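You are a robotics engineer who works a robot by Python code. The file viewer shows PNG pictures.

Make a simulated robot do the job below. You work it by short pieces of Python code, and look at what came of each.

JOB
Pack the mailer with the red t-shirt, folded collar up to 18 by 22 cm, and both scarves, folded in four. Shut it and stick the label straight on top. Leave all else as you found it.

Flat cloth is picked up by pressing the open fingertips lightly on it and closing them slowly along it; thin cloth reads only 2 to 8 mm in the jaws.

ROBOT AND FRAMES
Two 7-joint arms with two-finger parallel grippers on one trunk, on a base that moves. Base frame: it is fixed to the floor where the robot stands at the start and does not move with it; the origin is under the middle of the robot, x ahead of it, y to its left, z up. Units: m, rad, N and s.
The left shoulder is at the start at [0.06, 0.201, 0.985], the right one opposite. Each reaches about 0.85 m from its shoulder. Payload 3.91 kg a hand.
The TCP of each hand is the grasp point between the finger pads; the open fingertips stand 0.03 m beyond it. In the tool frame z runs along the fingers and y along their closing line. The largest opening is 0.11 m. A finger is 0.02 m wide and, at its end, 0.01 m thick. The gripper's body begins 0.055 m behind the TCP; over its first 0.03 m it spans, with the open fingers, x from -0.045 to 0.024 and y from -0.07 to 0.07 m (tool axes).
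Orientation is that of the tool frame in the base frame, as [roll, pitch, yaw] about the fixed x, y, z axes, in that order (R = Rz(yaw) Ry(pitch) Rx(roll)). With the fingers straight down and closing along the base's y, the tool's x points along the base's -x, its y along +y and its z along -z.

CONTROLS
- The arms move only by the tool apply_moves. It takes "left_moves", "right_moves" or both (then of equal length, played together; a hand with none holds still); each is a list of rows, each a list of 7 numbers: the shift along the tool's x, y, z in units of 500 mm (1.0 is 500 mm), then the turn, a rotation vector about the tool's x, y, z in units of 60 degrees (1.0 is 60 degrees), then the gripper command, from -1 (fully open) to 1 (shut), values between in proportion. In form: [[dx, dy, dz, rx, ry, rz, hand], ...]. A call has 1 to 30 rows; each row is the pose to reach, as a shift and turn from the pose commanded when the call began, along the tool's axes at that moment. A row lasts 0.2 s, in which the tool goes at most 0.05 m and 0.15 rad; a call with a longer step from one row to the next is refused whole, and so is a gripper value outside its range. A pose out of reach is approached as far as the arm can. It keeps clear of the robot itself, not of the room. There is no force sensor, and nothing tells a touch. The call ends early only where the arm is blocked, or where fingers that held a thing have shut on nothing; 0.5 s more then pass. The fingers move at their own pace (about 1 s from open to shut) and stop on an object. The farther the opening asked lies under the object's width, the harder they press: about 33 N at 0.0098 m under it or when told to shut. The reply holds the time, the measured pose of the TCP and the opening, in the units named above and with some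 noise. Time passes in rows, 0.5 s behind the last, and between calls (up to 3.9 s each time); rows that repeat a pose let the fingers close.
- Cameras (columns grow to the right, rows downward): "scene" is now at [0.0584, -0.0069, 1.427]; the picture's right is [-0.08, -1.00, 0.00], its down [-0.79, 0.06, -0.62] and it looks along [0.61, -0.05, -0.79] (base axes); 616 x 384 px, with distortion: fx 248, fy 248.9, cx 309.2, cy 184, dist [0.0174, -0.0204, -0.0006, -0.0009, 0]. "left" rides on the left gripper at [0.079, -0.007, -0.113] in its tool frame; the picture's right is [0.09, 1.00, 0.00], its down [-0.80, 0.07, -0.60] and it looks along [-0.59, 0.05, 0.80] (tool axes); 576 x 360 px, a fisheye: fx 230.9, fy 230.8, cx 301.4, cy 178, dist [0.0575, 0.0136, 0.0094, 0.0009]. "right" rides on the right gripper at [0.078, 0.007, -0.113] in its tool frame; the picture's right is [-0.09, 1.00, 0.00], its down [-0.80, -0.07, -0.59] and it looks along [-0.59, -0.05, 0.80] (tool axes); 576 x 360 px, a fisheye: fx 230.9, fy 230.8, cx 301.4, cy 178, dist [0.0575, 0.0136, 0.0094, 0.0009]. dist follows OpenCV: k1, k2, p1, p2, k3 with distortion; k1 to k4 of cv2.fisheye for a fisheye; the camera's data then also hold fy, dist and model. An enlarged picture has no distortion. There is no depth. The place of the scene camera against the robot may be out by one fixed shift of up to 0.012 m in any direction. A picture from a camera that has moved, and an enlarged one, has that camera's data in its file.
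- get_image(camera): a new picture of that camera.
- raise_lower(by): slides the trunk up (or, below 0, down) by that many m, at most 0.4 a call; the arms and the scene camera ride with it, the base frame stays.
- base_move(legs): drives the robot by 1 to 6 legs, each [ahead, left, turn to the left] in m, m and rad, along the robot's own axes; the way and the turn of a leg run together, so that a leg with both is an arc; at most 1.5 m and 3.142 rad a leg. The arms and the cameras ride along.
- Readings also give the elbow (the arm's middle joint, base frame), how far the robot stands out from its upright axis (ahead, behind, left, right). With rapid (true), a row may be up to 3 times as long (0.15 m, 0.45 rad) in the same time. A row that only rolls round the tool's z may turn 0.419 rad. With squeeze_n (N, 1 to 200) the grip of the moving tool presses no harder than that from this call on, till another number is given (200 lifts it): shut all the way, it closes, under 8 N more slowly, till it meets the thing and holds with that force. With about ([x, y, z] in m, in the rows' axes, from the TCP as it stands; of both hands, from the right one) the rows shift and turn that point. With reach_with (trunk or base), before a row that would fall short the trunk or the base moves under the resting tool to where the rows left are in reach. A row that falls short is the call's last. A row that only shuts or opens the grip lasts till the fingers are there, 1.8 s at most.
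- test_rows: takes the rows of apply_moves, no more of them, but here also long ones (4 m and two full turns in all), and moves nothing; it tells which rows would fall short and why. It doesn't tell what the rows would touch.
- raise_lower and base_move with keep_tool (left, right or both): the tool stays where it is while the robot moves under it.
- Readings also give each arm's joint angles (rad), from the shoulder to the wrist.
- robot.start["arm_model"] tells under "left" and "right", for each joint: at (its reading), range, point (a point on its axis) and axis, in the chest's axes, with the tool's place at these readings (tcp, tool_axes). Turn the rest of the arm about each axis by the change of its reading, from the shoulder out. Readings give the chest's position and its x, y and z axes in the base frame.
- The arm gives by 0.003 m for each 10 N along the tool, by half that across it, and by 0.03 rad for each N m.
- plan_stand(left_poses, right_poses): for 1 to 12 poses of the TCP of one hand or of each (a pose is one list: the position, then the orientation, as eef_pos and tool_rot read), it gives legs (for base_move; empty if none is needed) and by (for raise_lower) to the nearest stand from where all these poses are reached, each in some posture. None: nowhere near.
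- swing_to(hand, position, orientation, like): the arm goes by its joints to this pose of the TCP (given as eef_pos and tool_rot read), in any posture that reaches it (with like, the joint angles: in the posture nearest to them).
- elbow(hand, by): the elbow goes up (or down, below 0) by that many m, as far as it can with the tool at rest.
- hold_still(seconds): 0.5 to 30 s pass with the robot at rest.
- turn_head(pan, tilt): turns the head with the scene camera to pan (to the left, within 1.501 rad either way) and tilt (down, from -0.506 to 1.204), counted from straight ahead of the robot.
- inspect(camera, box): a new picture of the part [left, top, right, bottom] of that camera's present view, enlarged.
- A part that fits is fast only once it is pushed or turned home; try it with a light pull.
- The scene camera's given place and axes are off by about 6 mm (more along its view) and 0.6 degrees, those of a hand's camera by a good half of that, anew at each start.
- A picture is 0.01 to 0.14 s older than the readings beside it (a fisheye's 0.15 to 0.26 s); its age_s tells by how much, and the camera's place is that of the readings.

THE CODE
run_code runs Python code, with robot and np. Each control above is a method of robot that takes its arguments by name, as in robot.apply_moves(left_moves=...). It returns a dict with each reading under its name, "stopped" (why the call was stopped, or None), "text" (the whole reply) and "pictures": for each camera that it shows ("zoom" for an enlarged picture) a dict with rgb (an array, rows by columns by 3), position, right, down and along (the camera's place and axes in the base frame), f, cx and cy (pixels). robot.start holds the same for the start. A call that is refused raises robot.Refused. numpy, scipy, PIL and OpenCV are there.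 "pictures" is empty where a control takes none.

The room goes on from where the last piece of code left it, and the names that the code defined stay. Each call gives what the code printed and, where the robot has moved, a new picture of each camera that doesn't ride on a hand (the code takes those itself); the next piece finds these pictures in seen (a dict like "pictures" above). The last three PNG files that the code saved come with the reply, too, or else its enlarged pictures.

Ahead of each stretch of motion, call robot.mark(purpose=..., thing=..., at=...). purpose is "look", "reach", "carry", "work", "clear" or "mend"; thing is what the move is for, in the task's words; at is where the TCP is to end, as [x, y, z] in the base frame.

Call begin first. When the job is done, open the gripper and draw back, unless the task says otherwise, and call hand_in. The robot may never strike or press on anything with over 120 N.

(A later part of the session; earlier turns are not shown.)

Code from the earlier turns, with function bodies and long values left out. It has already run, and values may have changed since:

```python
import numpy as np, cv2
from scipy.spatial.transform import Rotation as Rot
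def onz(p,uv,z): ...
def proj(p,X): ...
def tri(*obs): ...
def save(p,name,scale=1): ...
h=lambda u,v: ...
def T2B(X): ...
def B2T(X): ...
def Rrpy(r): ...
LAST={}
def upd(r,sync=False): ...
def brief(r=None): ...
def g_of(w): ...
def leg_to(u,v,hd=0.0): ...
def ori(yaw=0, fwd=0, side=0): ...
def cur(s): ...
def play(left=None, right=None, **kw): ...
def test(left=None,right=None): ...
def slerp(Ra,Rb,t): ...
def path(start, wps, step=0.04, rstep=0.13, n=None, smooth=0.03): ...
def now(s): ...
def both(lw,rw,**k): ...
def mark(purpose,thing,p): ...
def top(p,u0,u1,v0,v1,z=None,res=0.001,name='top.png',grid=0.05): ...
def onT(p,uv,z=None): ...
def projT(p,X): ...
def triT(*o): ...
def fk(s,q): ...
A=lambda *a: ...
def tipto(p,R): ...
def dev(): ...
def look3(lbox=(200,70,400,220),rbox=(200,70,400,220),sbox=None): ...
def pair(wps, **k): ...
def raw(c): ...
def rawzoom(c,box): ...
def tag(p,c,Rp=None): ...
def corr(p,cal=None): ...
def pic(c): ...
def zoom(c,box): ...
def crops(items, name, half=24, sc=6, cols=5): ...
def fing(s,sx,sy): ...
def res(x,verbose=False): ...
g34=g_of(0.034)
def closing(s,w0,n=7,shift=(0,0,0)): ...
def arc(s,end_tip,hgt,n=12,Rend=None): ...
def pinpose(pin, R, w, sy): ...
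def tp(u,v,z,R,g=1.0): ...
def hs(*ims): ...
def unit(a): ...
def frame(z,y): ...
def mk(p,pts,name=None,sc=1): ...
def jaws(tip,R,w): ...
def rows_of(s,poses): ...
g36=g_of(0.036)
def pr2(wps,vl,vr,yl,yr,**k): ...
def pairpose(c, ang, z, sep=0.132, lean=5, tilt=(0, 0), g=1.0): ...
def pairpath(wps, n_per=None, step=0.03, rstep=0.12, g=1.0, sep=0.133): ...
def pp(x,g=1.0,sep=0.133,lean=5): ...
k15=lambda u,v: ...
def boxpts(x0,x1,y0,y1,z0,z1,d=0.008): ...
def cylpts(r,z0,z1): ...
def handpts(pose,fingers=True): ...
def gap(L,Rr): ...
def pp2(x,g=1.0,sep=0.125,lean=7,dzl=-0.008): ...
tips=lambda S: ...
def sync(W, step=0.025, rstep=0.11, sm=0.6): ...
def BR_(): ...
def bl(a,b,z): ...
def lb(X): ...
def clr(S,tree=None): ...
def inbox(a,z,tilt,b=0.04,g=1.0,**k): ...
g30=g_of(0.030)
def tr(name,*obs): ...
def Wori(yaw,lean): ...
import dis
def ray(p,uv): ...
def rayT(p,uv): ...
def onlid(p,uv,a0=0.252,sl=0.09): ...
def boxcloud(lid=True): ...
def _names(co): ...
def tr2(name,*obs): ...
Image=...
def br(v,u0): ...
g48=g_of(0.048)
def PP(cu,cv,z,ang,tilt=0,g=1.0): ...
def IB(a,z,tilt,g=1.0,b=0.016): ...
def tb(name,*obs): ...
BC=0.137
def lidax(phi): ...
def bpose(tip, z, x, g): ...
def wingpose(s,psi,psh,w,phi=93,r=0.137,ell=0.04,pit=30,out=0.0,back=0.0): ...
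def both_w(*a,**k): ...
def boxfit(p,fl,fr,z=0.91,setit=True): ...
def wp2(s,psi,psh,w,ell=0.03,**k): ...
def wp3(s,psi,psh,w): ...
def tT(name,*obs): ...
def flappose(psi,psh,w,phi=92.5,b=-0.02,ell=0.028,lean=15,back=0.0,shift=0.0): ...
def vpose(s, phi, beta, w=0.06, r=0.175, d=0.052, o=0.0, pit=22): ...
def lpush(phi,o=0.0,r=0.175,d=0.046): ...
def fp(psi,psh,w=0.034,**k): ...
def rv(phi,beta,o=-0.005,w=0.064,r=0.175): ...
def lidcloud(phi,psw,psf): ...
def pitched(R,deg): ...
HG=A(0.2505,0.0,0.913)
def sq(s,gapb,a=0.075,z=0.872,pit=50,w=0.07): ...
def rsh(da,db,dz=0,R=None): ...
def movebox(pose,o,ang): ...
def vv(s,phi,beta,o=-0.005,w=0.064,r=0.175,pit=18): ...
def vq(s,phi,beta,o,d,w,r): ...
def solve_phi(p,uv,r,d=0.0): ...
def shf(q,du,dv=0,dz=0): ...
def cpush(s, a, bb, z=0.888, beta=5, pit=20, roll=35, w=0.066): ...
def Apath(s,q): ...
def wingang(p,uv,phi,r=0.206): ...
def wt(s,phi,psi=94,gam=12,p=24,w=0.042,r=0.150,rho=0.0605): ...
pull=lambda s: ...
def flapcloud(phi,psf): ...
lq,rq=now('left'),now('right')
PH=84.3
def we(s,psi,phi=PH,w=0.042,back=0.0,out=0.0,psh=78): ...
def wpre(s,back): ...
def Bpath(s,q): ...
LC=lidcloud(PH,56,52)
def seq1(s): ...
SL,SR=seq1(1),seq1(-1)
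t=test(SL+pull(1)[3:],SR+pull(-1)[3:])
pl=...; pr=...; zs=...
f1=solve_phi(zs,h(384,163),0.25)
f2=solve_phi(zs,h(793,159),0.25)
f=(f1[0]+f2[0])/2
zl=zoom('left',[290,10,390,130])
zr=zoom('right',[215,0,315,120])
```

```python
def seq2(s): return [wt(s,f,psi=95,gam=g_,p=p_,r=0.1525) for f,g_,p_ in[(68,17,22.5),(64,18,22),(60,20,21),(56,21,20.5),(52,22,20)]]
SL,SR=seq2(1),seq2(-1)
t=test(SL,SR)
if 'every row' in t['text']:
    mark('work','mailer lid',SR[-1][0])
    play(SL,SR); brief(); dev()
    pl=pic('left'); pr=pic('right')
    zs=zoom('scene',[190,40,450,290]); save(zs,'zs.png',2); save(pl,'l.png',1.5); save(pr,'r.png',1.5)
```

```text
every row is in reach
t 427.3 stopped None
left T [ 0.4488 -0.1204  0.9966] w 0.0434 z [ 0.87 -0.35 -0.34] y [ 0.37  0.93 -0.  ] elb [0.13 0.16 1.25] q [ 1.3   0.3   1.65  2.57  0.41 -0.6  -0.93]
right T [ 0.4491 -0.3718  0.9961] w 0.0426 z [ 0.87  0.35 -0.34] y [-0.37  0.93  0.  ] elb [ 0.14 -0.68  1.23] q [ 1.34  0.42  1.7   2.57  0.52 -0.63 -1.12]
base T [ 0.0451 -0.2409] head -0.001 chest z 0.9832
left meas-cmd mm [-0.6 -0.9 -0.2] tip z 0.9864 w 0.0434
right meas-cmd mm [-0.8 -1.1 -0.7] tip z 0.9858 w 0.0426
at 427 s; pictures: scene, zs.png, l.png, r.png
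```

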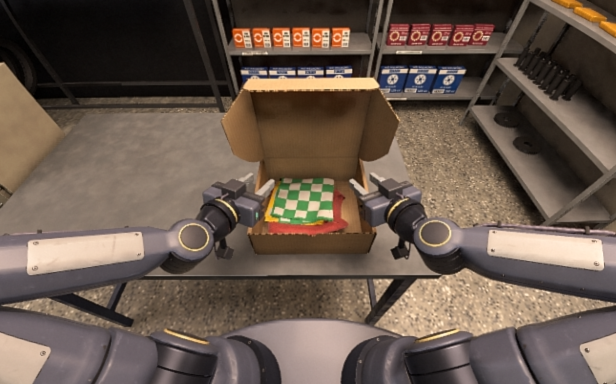

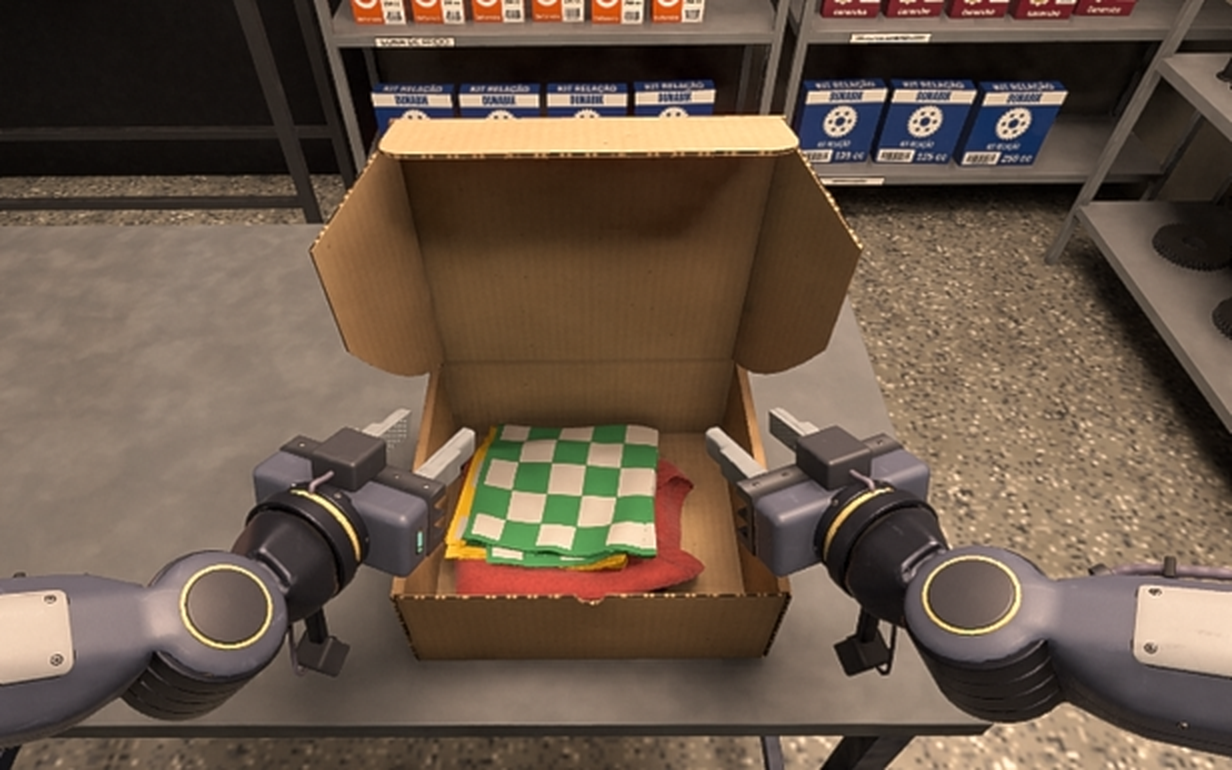

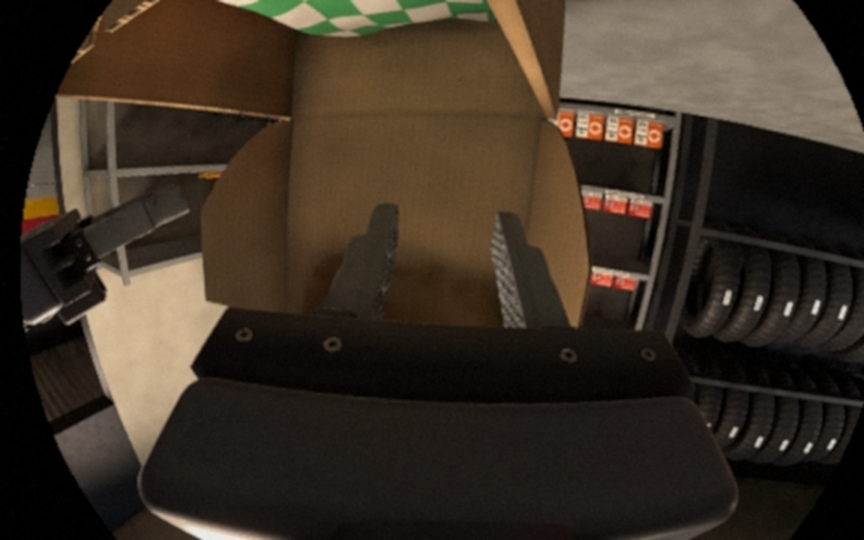

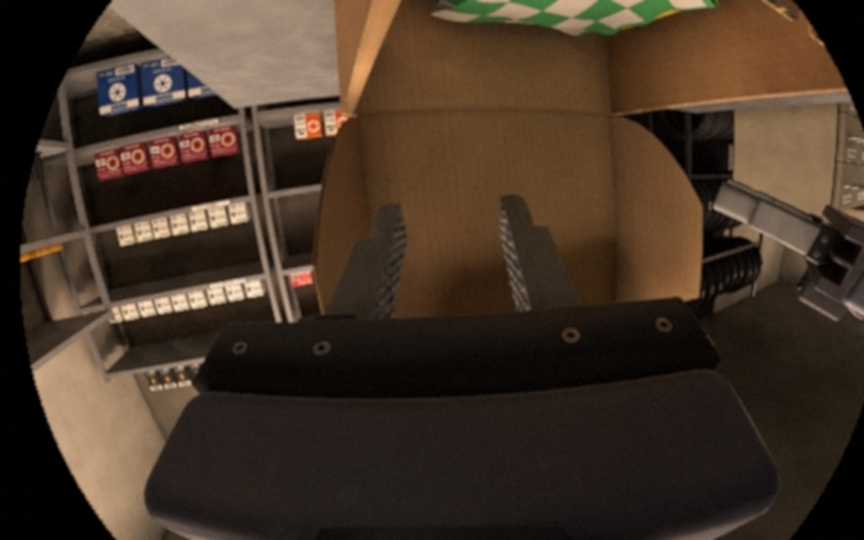

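```python
boxfit(zs,h(391,597),h(791,595))
f1=solve_phi(zs,h(391,121),0.25); f2=solve_phi(zs,h(783,117),0.25); print(f1,f2)
PH=(f1[0]+f2[0])/2
print(wingang(zs,h(309,251),PH),wingang(zs,h(863,248),PH))
def wc(s,phi,psi,g,rho=0.068,r=0.138,pit=45,back=0.0):
    rh,nh=lidax(phi); oh=A(0,s,0); a_=np.radians(psi); p_=np.radians(pit)
    wv=oh*np.cos(a_)+nh*np.sin(a_)
    return bpose(HG+oh*BC+r*rh+(rho+back)*wv,-wv*np.cos(p_)-rh*np.sin(p_),wv*np.sin(p_)-rh*np.cos(p_),g)
for f in(84,70,55,45,41,38):
    q=wc(1,f,92,g_of(0.003)); print(f,clr([q],flapcloud(f,52)),lb(q[0]-0.205*q[1][:,2]).round(3))
def pose6(q):
    Rb=np.array([T2B(q[1][:,i])-T2B(A(0,0,0)) for i in range(3)]).T
    return [float(x) for x in list(T2B(q[0]))+list(Rot.from_matrix(Rb).as_euler('xyz'))]
Ls=[wc(1,PH,56,1),wc(1,PH,92,1),wc(1,60,92,1),wc(1,42,92,1)]; Rs=[wc(-1,PH,56,1),wc(-1,PH,92,1),wc(-1,60,92,1),wc(-1,42,92,1)]
r=robot.plan_stand(left_poses=[pose6(q) for q in Ls],right_poses=[pose6(q) for q in Rs]); print(r['text'][:400])
# emulate a base set back by testing poses shifted forward
for du in(0.08,0.11,0.14):
    print(du,end=' '); t=test([shf(now('left'),0)]+[shf(q,du) for q in [wc(1,PH,56,1,back=0.05)]+Ls],[shf(now('right'),0)]+[shf(q,du) for q in [wc(-1,PH,56,1,back=0.05)]+Rs])
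```

```text
width 0.2997 o [ 0.3765 -0.2453  0.    ] ang 0.13 was [ 0.3778 -0.2452  0.    ] 0.12520565240724704
(np.float64(84.9), array([0.2282, 0.1359, 1.1619])) (np.float64(85.3), array([ 0.23  , -0.1335,  1.1621]))
(57.5, 0.097) (60.3, 0.0946)
84 [0.057] [-0.014  0.129  1.191]
70 [0.057] [-0.073  0.129  1.119]
55 [0.024] [-0.116  0.129  1.028]
45 [0.019] [-0.13   0.129  0.963]
41 [0.01] [-0.133  0.129  0.936]
38 [0.001] [-0.133  0.129  0.916]
legs: [[-0.075, 0.0, 0.0]]
by: 0.0
0.08 every row is in reach
0.11 every row is in reach
0.14 left hand would fall short: row 6 (row 6: the arm would meet the other arm; short by 0.013 m and 0.07 rad; another posture of the arm reaches the last pose; with reach_with the robot looks for a place from which the rows are in reach)
at 427 s; pictures: scene
```

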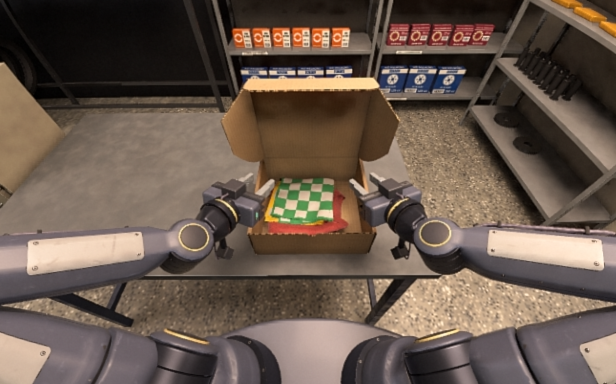

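```python
for pit in(50,54,58):
    for r_ in(0.135,0.148):
        print(pit,r_,[float(clr([wc(1,f,92,g_of(0.003),pit=pit,r=r_)],flapcloud(f,56))[0]) for f in(84,50,45,41,38)],float(clr([wc(1,85,58,g36,pit=pit,r=r_)],flapcloud(85,56))[0]))
o,dd=rayT(zs,h(590,156)); o=lb(o); dd=dd@BR_(); rh,nh=lidax(PH); Cc=HG+0.25*rh
for ps_ in(48,52,56,60):
    E=Cc+0.078*(rh*np.cos(np.radians(ps_))+nh*np.sin(np.radians(ps_))); print(ps_,projT(zs,bl(*E))*2)
```

```text
50 0.135 [0.044, 0.025, 0.022, 0.015, 0.005] 0.053
50 0.148 [0.035, 0.035, 0.032, 0.026, 0.013] 0.045
54 0.135 [0.035, 0.031, 0.027, 0.023, 0.011] 0.045
54 0.148 [0.027, 0.027, 0.027, 0.027, 0.019] 0.038
58 0.135 [0.026, 0.026, 0.026, 0.026, 0.017] 0.037
58 0.148 [0.019, 0.019, 0.019, 0.019, 0.019] 0.03
48 [589.4365  93.985 ]
52 [589.4664 103.9853]
56 [589.4905 113.9955]
60 [589.5085 123.9435]
at 427 s; pictures: none, as the robot has not moved
```

```python
for ps_ in(70,73,76):
    E=Cc+0.078*(rh*np.cos(np.radians(ps_))+nh*np.sin(np.radians(ps_))); print(ps_,projT(zs,bl(*E))*2)
for pit in(42,46,50):
    for r_ in(0.125,0.138):
        print(pit,r_,[float(clr([wc(1,f,92,g_of(0.003),pit=pit,r=r_)],flapcloud(f,74))[0]) for f in(84,50,46,43,41)],float(clr([wc(1,85,58,g36,pit=pit,r=r_)],flapcloud(85,74))[0]))
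```

```text
70 [589.5272 148.0907]
73 [589.5256 155.0229]
76 [589.5206 161.7672]
42 0.125 [0.044, 0.008, 0.006, 0.002, 0.001] 0.054
42 0.138 [0.034, 0.017, 0.015, 0.01, 0.006] 0.047
46 0.125 [0.036, 0.013, 0.012, 0.005, 0.002] 0.047
46 0.138 [0.027, 0.022, 0.021, 0.017, 0.012] 0.039
50 0.125 [0.028, 0.018, 0.015, 0.013, 0.005] 0.04
50 0.138 [0.02, 0.02, 0.02, 0.02, 0.018] 0.032
at 427 s; pictures: none, as the robot has not moved
```

```python
mark('reach','mailer lid wings',wc(-1,PH,59,g36,pit=48,r=0.14)[0])
upd(robot.base_move(legs=[leg_to(-0.055,-0.243)]),True); brief()
zs=zoom('scene',[190,30,430,240]); save(zs,'zs.png',2)
```

```text
t 428.5 stopped None
left T [ 0.3499 -0.1214  0.9963] w 0.0434 z [ 0.87 -0.35 -0.34] y [ 0.37  0.93 -0.  ] elb [0.03 0.16 1.25] q [ 1.31  0.3   1.65  2.57  0.42 -0.6  -0.93]
right T [ 0.3509 -0.3729  0.9959] w 0.0426 z [ 0.87  0.35 -0.35] y [-0.37  0.93  0.  ] elb [ 0.04 -0.68  1.23] q [ 1.34  0.41  1.71  2.57  0.53 -0.63 -1.12]
base T [-0.0547 -0.246 ] head 0.003 chest z 0.9831
at 429 s; pictures: scene, zs.png
```

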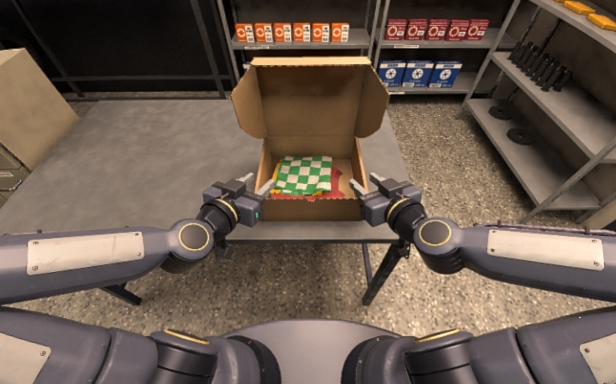

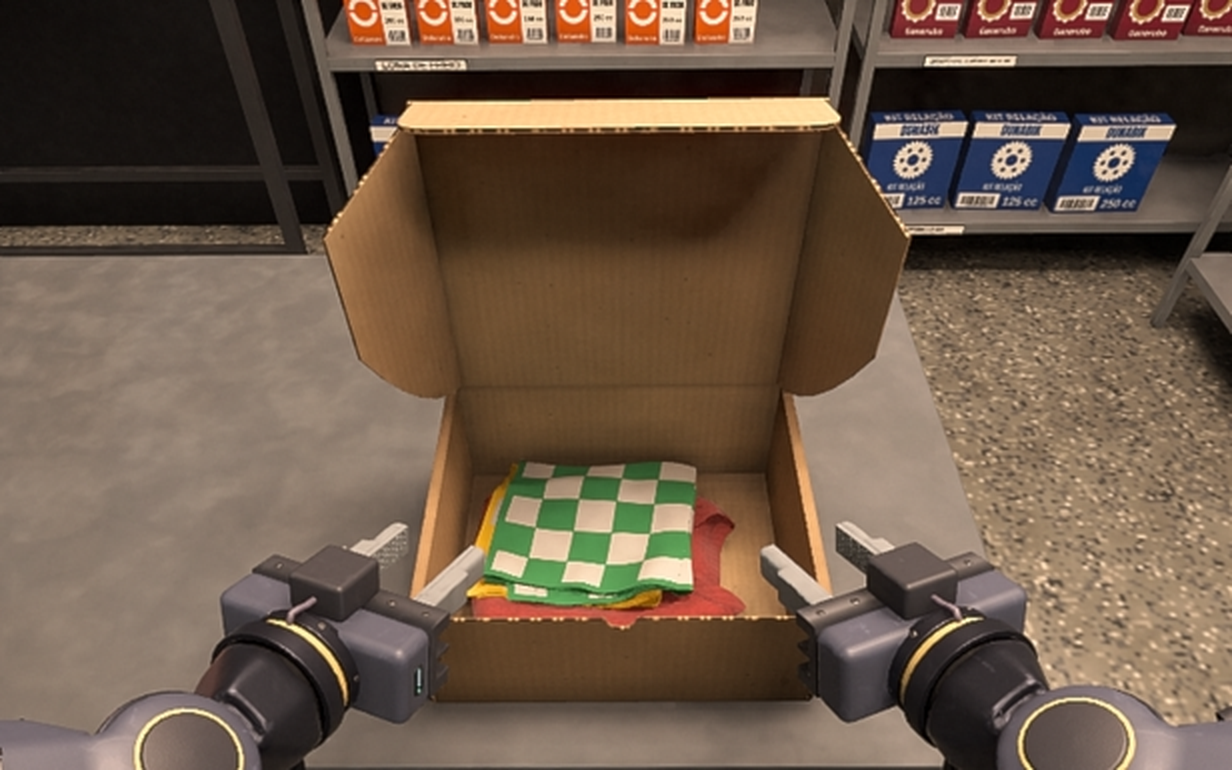

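```python
print('notch',lb(onT(zs,h(620,626),0.90)),'hinge',lb(onT(zs,h(459,388),0.913)),lb(onT(zs,h(780,387),0.913)))
f1=solve_phi(zs,h(408,102),0.25); f2=solve_phi(zs,h(828,99),0.25); print(f1,f2)
print(wingang(zs,h(324,238),PH),wingang(zs,h(910,236),PH))
def WC(s,phi,psi,g,back=0.0): return wc(s,phi,psi,g,pit=48,r=0.14,back=back)
PSL,PSR=57.5,59.5
lq,rq=now('left'),now('right')
eL,eR=WC(1,PH,PSL,g30,0.05),WC(-1,PH,PSR,g30,0.05)
Wq=[(tp(*bl(0.07,0.175,1.02),slerp(lq[1],eL[1],0.6),g34),tp(*bl(0.07,-0.175,1.02),slerp(rq[1],eR[1],0.6),g34)),(eL,eR)]
SL,SR=sync(Wq,step=0.03,rstep=0.12)
LC=lidcloud(PH,58,74); print(clr(SL,LC).min(),clr(SR,LC).min())
rest=lambda s,p0:[WC(s,PH,p0,g30),WC(s,PH,75,g30),WC(s,PH,92,g30)]+[WC(s,f,92,g_of(0.003)) for f in(75,65,55,48,43)]
t=test(SL+rest(1,PSL),SR+rest(-1,PSR))
if 'every row' in t['text']:
    play(SL,SR); brief(); dev()
    pl=pic('left'); pr=pic('right')
    zs=zoom('scene',[190,30,430,240]); save(zs,'zs.png',2); save(pl,'l.png',1.5); save(pr,'r.png',1.5)
```

```text
notch [ 0.0008 -0.      0.9   ] hinge [0.2457 0.1381 0.913 ] [ 0.2452 -0.1398  0.913 ]
(np.float64(84.9), array([0.2282, 0.1357, 1.1619])) (np.float64(85.1), array([ 0.2291, -0.1351,  1.162 ]))
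(58.2, 0.0954) (60.1, 0.0945)
0.02 0.02
left hand would fall short: row 10 (row 10: the arm would meet the other arm; short by 0.009 m and 0.105 rad; another posture of the arm reaches the last pose; with reach_with the robot looks for a place from which the rows are in reach)
right hand would fall short: row 10 (row 10: the arm would meet the other arm; short by 0.009 m and 0.105 rad; another posture of the arm reaches the last pose; with reach_with the robot looks for a place from which the rows are in reach)
at 429 s; pictures: scene
```

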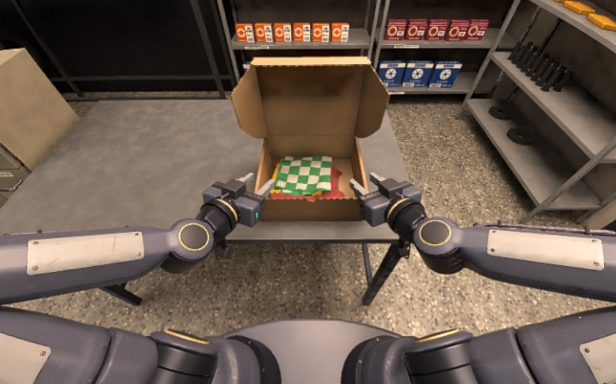

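```python
t=test(SL,SR)
if 'every row' in t['text']:
    play(SL,SR); brief(); dev()
    pl=pic('left'); pr=pic('right')
    zs=zoom('scene',[190,30,430,240]); save(zs,'zs.png',2); save(pl,'l.png',1.5); save(pr,'r.png',1.5)
    rest=lambda s,p0:[WC(s,PH,p0,g30,0.025),WC(s,PH,p0,g30)]+[WC(s,PH,x,g30) for x in(66,73,80,86,92)]+[WC(s,f,92,g_of(0.003)) for f in(80,75,70,65,60,55,51,47,43)]
    t=test(rest(1,PSL),rest(-1,PSR))
```

```text
every row is in reach
t 430.9 stopped None
left T [ 0.4954 -0.0342  1.0651] w 0.0314 z [ 0.63 -0.36 -0.69] y [0.53 0.85 0.04] elb [ 0.08 -0.04  1.31] q [ 2.19 -0.41  1.89  1.68  0.88  0.78 -1.33]
right T [ 0.4936 -0.4523  1.0653] w 0.0305 z [ 0.64  0.34 -0.69] y [-0.51  0.86 -0.04] elb [ 0.08 -0.45  1.31] q [ 2.15 -0.39  1.88  1.71  0.84  0.74 -1.28]
base T [-0.0551 -0.246 ] head 0.003 chest z 0.9835
left meas-cmd mm [-1.2 -0.3  0.3] tip z 1.0444 w 0.0314
right meas-cmd mm [-1.4 -0.1  0.8] tip z 1.0446 w 0.0305
left hand would fall short: row 6 (row 6: the arm would meet the other arm; short by 0.005 m and 0.052 rad; another posture of the arm reaches the last pose; with reach_with the robot looks for a place from which the rows are in reach)
at 431 s; pictures: scene, zs.png, l.png, r.png
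```

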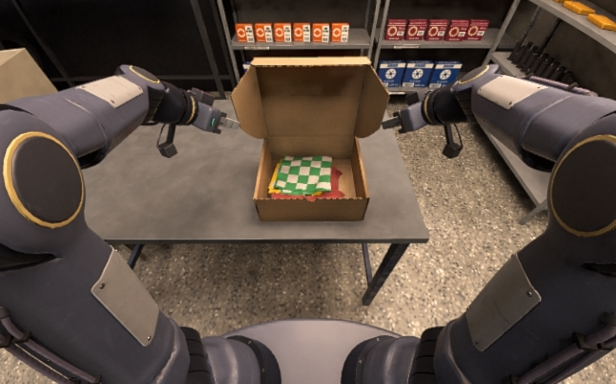

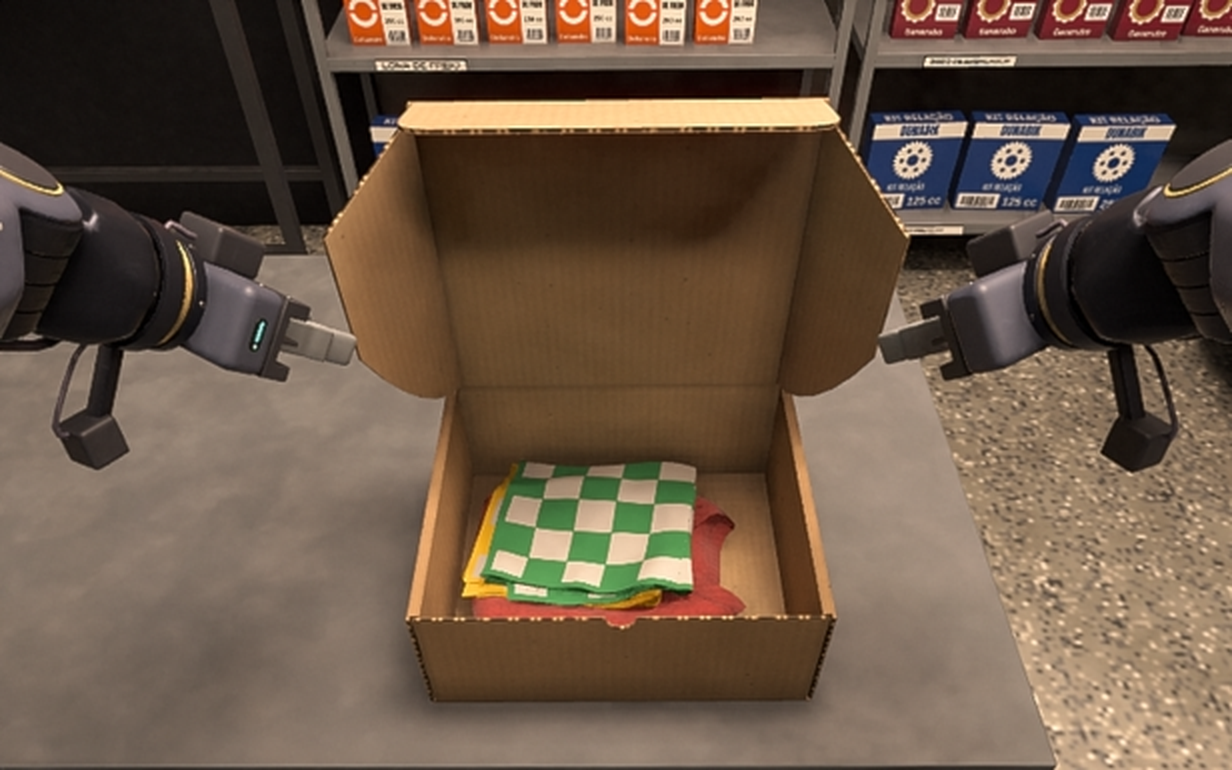

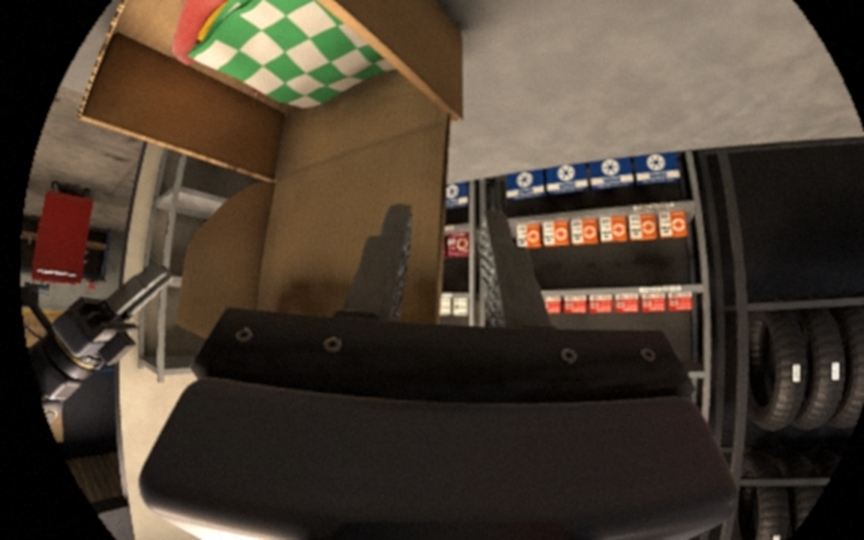

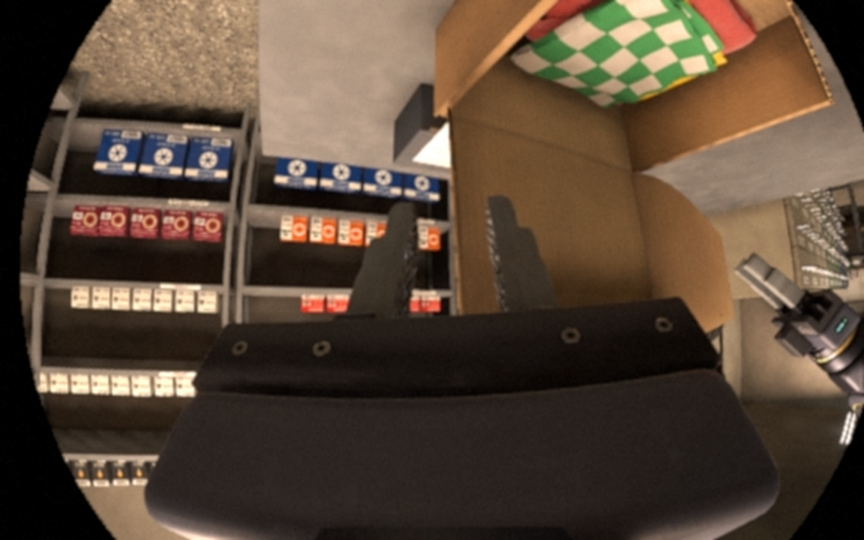

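```python
def rest(s,p0,V): return [WC(s,PH,p0,g30,0.025),WC(s,PH,p0,g30)]+[WC(s,f,x,g_of(0.003)) for f,x in V]
tail=[(65,91.5),(60,91.5),(55,91.5),(51,91),(47,91),(43,91)]
for V in([(84,65),(82,71),(80,77),(77,83),(74,88),(70,91.5)],[(82,63),(79,68),(76,74),(73,81),(71,87),(69,91.5)]):
    t=test(rest(1,PSL,V+tail),rest(-1,PSR,V+tail))
m=robot.start['arm_model']['left']; print(np.array(m['at']).round(2)); print(np.array(m['axis']).round(2)); print(np.array(m['point']).round(3))
```

```text
every row is in reach
left hand would fall short: row 12, 13, 14 (row 12: the arm would meet the other arm; short by 0.011 m and 0.07 rad; another posture of the arm reaches the last pose; with reach_with the robot looks for a place from which the rows are in reach)
right hand would fall short: row 12, 13 (row 12: the arm would meet the other arm; short by 0.006 m and 0.035 rad; another posture of the arm reaches the last pose; with reach_with the robot looks for a place from which the rows are in reach)
[-0.25  0.42  0.    1.67 -0.37  1.17  0.42]
[[-0.    0.34  0.94]
 [ 0.25  0.91 -0.33]
 [-0.39 -0.22 -0.89]
 [ 0.26  0.91 -0.33]
 [-0.84  0.38  0.39]
 [ 0.41  0.91  0.  ]
 [-0.    0.    1.  ]]
[[ 0.059  0.146 -0.151]
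 [ 0.058  0.202  0.   ]
 [ 0.098  0.224  0.091]
 [ 0.191  0.275  0.302]
 [ 0.275  0.237  0.263]
 [ 0.453  0.156  0.18 ]
 [ 0.453  0.156  0.11 ]]
at 431 s; pictures: scene
```

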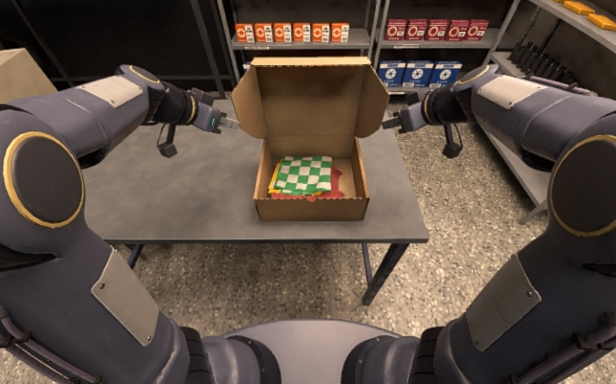

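```python
r=robot.elbow(hand='left',by=-0.06); upd(r); print(r['text'][:200]); brief()
```

```text
time_s: 432.4
left_eef_pos: [0.466, 0.1705, 1.0654]
left_tool_rot: [3.077, 0.806, 2.953]
left_grip_width: 0.0314
left_joint angles: [2.147, -0.901, 1.358, 1.686, 1.454, 1.276, -1.571]
left_elbow: [0.2
t 432.4 stopped None
left T [ 0.495  -0.0343  1.0654] w 0.0314 z [ 0.63 -0.36 -0.69] y [0.53 0.85 0.04] elb [ 0.15 -0.18  1.26] q [ 2.15 -0.9   1.36  1.69  1.45  1.28 -1.57]
right T [ 0.4935 -0.4525  1.0651] w 0.0305 z [ 0.64  0.34 -0.69] y [-0.51  0.86 -0.04] elb [ 0.08 -0.45  1.31] q [ 2.15 -0.39  1.88  1.71  0.84  0.74 -1.27]
base T [-0.0552 -0.246 ] head 0.003 chest z 0.9835
at 432 s; pictures: scene
```

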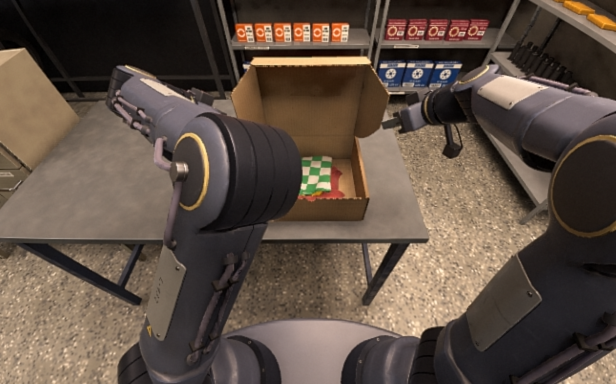

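```python
dis.dis(fk) if False else None
ql=np.array(LAST['left_joint angles']); qr=np.array(LAST['right_joint angles'])
o=fk('left',ql); print(type(o),len(o)); 
for x in o: print(np.round(x,3))
```

```text
<class 'tuple'> 3
[ 0.493 -0.034  1.066]
[[-0.568  0.532  0.628]
 [ 0.396  0.846 -0.358]
 [-0.722  0.045 -0.69 ]]
[[ 0.004 -0.099  0.833]
 [ 0.004 -0.044  0.984]
 [ 0.047 -0.085  1.066]
 [ 0.149 -0.18   1.257]
 [ 0.218 -0.11   1.241]
 [ 0.364  0.04   1.208]
 [ 0.408  0.014  1.16 ]]
at 432 s; pictures: none, as the robot has not moved
```

```python
brief()
p=pic('scene'); save(p,'s.png',2)
p=pic('left'); save(p,'l.png',2)
p=pic('right'); save(p,'r.png',2)
```

```text
t 432.4 stopped None
left T [ 0.495  -0.0343  1.0654] w 0.0314 z [ 0.63 -0.36 -0.69] y [0.53 0.85 0.04] elb [ 0.15 -0.18  1.26] q [ 2.15 -0.9   1.36  1.69  1.45  1.28 -1.57]
right T [ 0.4935 -0.4525  1.0651] w 0.0305 z [ 0.64  0.34 -0.69] y [-0.51  0.86 -0.04] elb [ 0.08 -0.45  1.31] q [ 2.15 -0.39  1.88  1.71  0.84  0.74 -1.27]
base T [-0.0552 -0.246 ] head 0.003 chest z 0.9835
at 432 s; pictures: s.png, l.png, r.png
```

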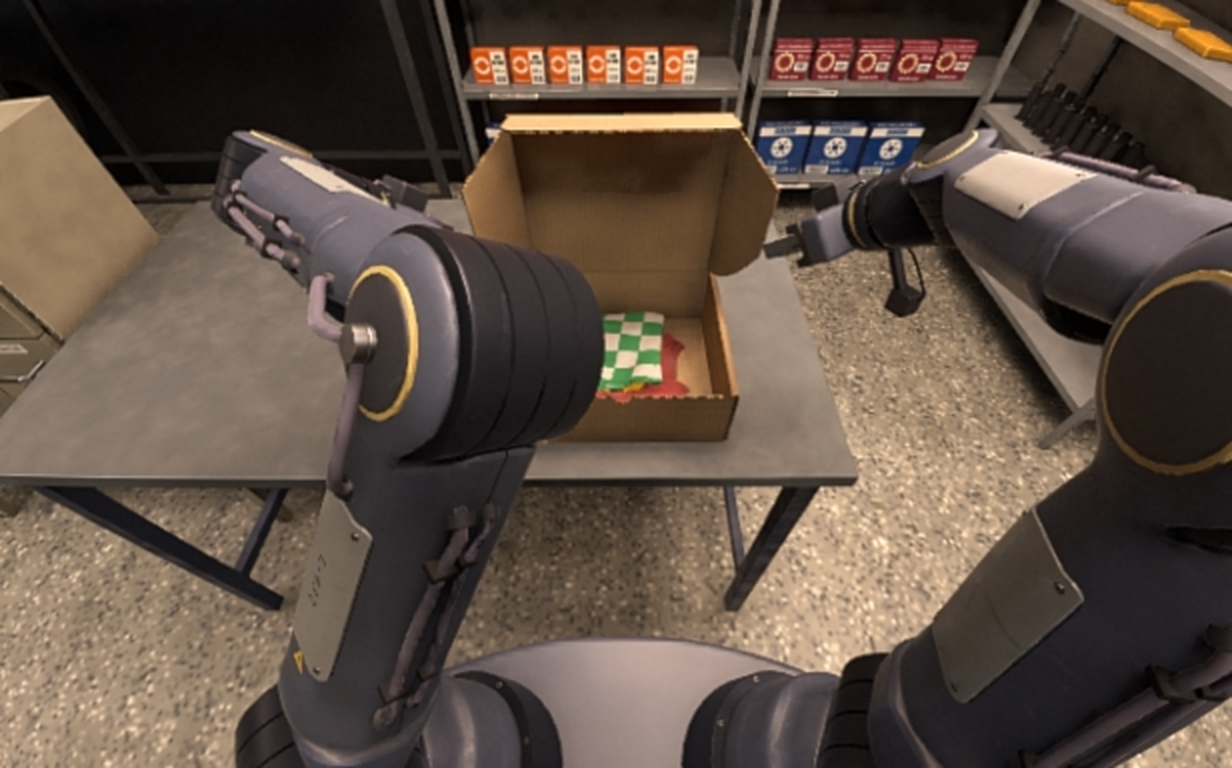

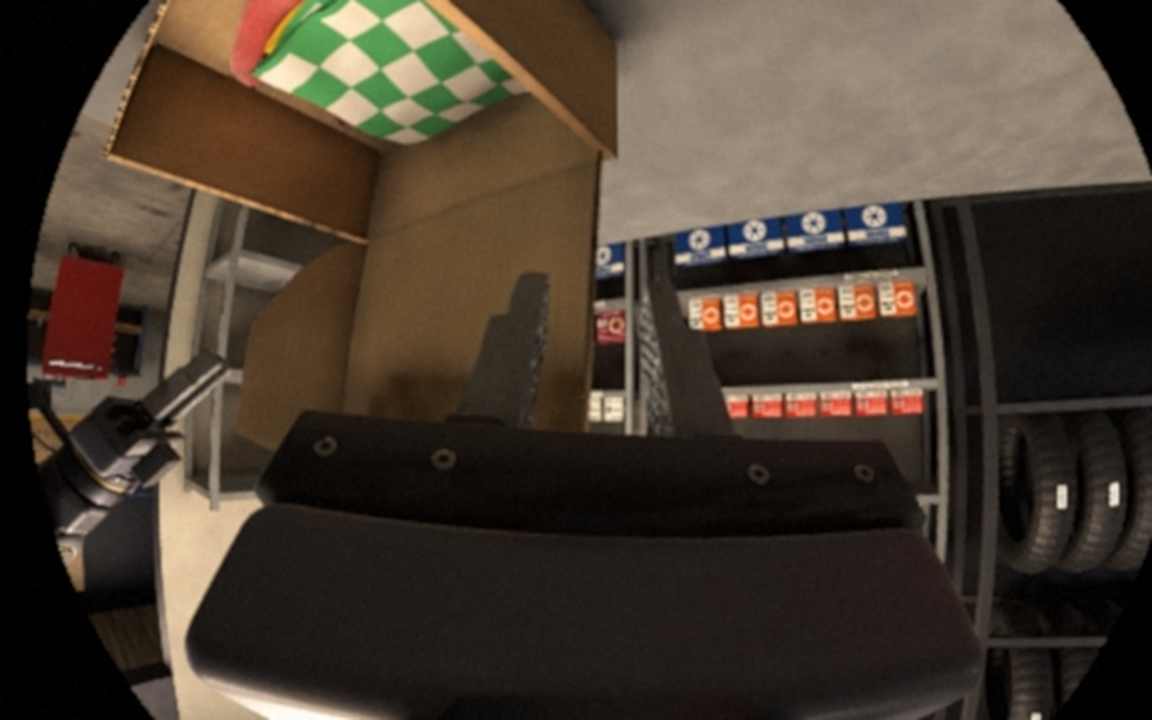

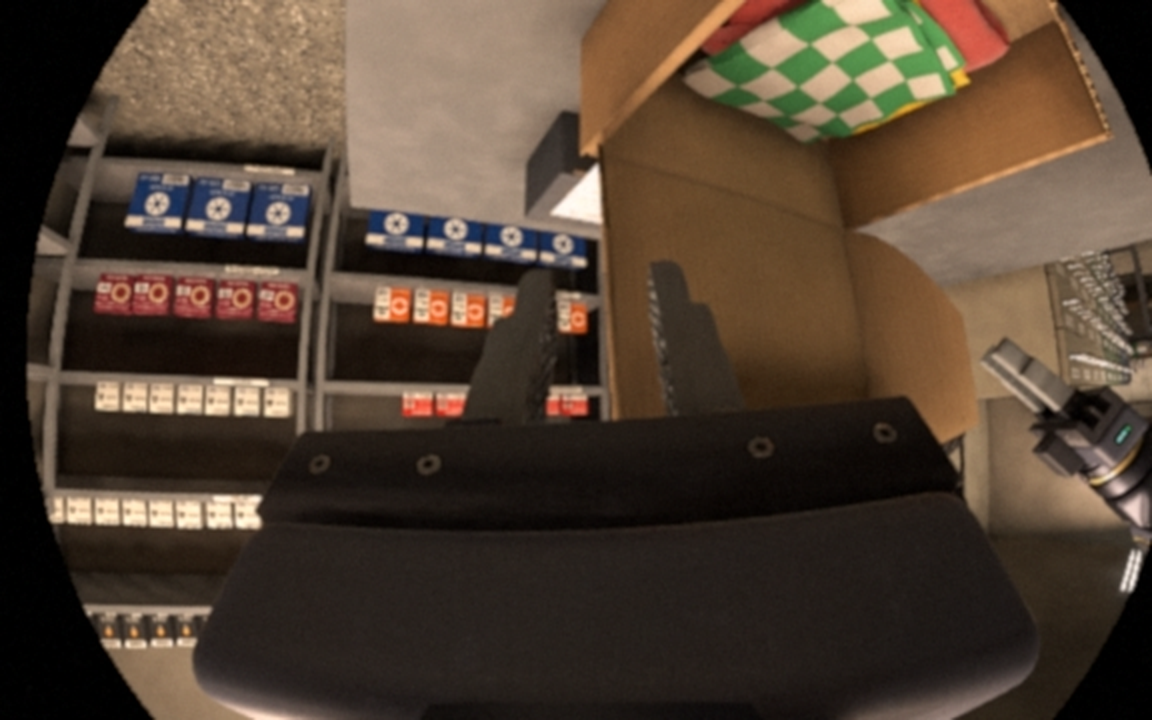

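```python
from scipy.optimize import least_squares
am=robot.start['arm_model']
print(type(am['left']))
print(am['left'])
qL=np.array(LAST['left_joint_angles']) if 'left_joint_angles' in LAST else None
print([k for k in LAST.keys()])
```

```text
<class 'dict'>
{'at': [-0.25447, 0.41993, 0.00314, 1.67482, -0.37088, 1.16501, 0.42481], 'range': [[-2.25147, 2.25147], [-1.46608, 2.05949], [-2.56563, 2.56563], [0.03491, 2.6529], [-2.86234, 2.86234], [-2.00713, 2.00713], [-3.00197, 3.00197]], 'point': [[0.0586, 0.1463, -0.1509], [0.0584, 0.2015, 0.0003], [0.0982, 0.2235, 0.0909], [0.1912, 0.2748, 0.3023], [0.2749, 0.2369, 0.2631], [0.4526, 0.1565, 0.1798], [0.4528, 0.1565, 0.1098]], 'axis': [[-0.0015, 0.343, 0.9393], [0.2523, 0.9091, -0.3315], [-0.3931, -0.2168, -0.8936], [0.2551, 0.908, -0.3325], [-0.8378, 0.3792, 0.3927], [0.4127, 0.9109, 0.0009], [-0.0024, 0.0001, 1.0]], 'slides': [False, False, False, False, False, False, False], 'tcp': [0.4531, 0.1565, -0.0252], 'tool_axes': [[-1.0, 0.0005, -0.0024], [0.0005, 1.0, -0.0001], [0.0024, -0.0001, -1.0]]}
['stopped', 'text', 'time_s', 'left_eef_pos', 'left_tool_rot', 'left_grip_width', 'left_joint angles', 'left_elbow', 'right_eef_pos', 'right_tool_rot', 'right_grip_width', 'right_joint angles', 'right_elbow', 'trunk travel left (down, up)', 'robot x, y, heading', 'stands out', 'chest position', 'chest axes', 'head pan, tilt', "left joints allow a turn about the tool's z of", "right joints allow a turn about the tool's z of", 'stopped in row 4 (left hand)', 'stopped in row 12 (right hand)']
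at 432 s; pictures: none, as the robot has not moved
```

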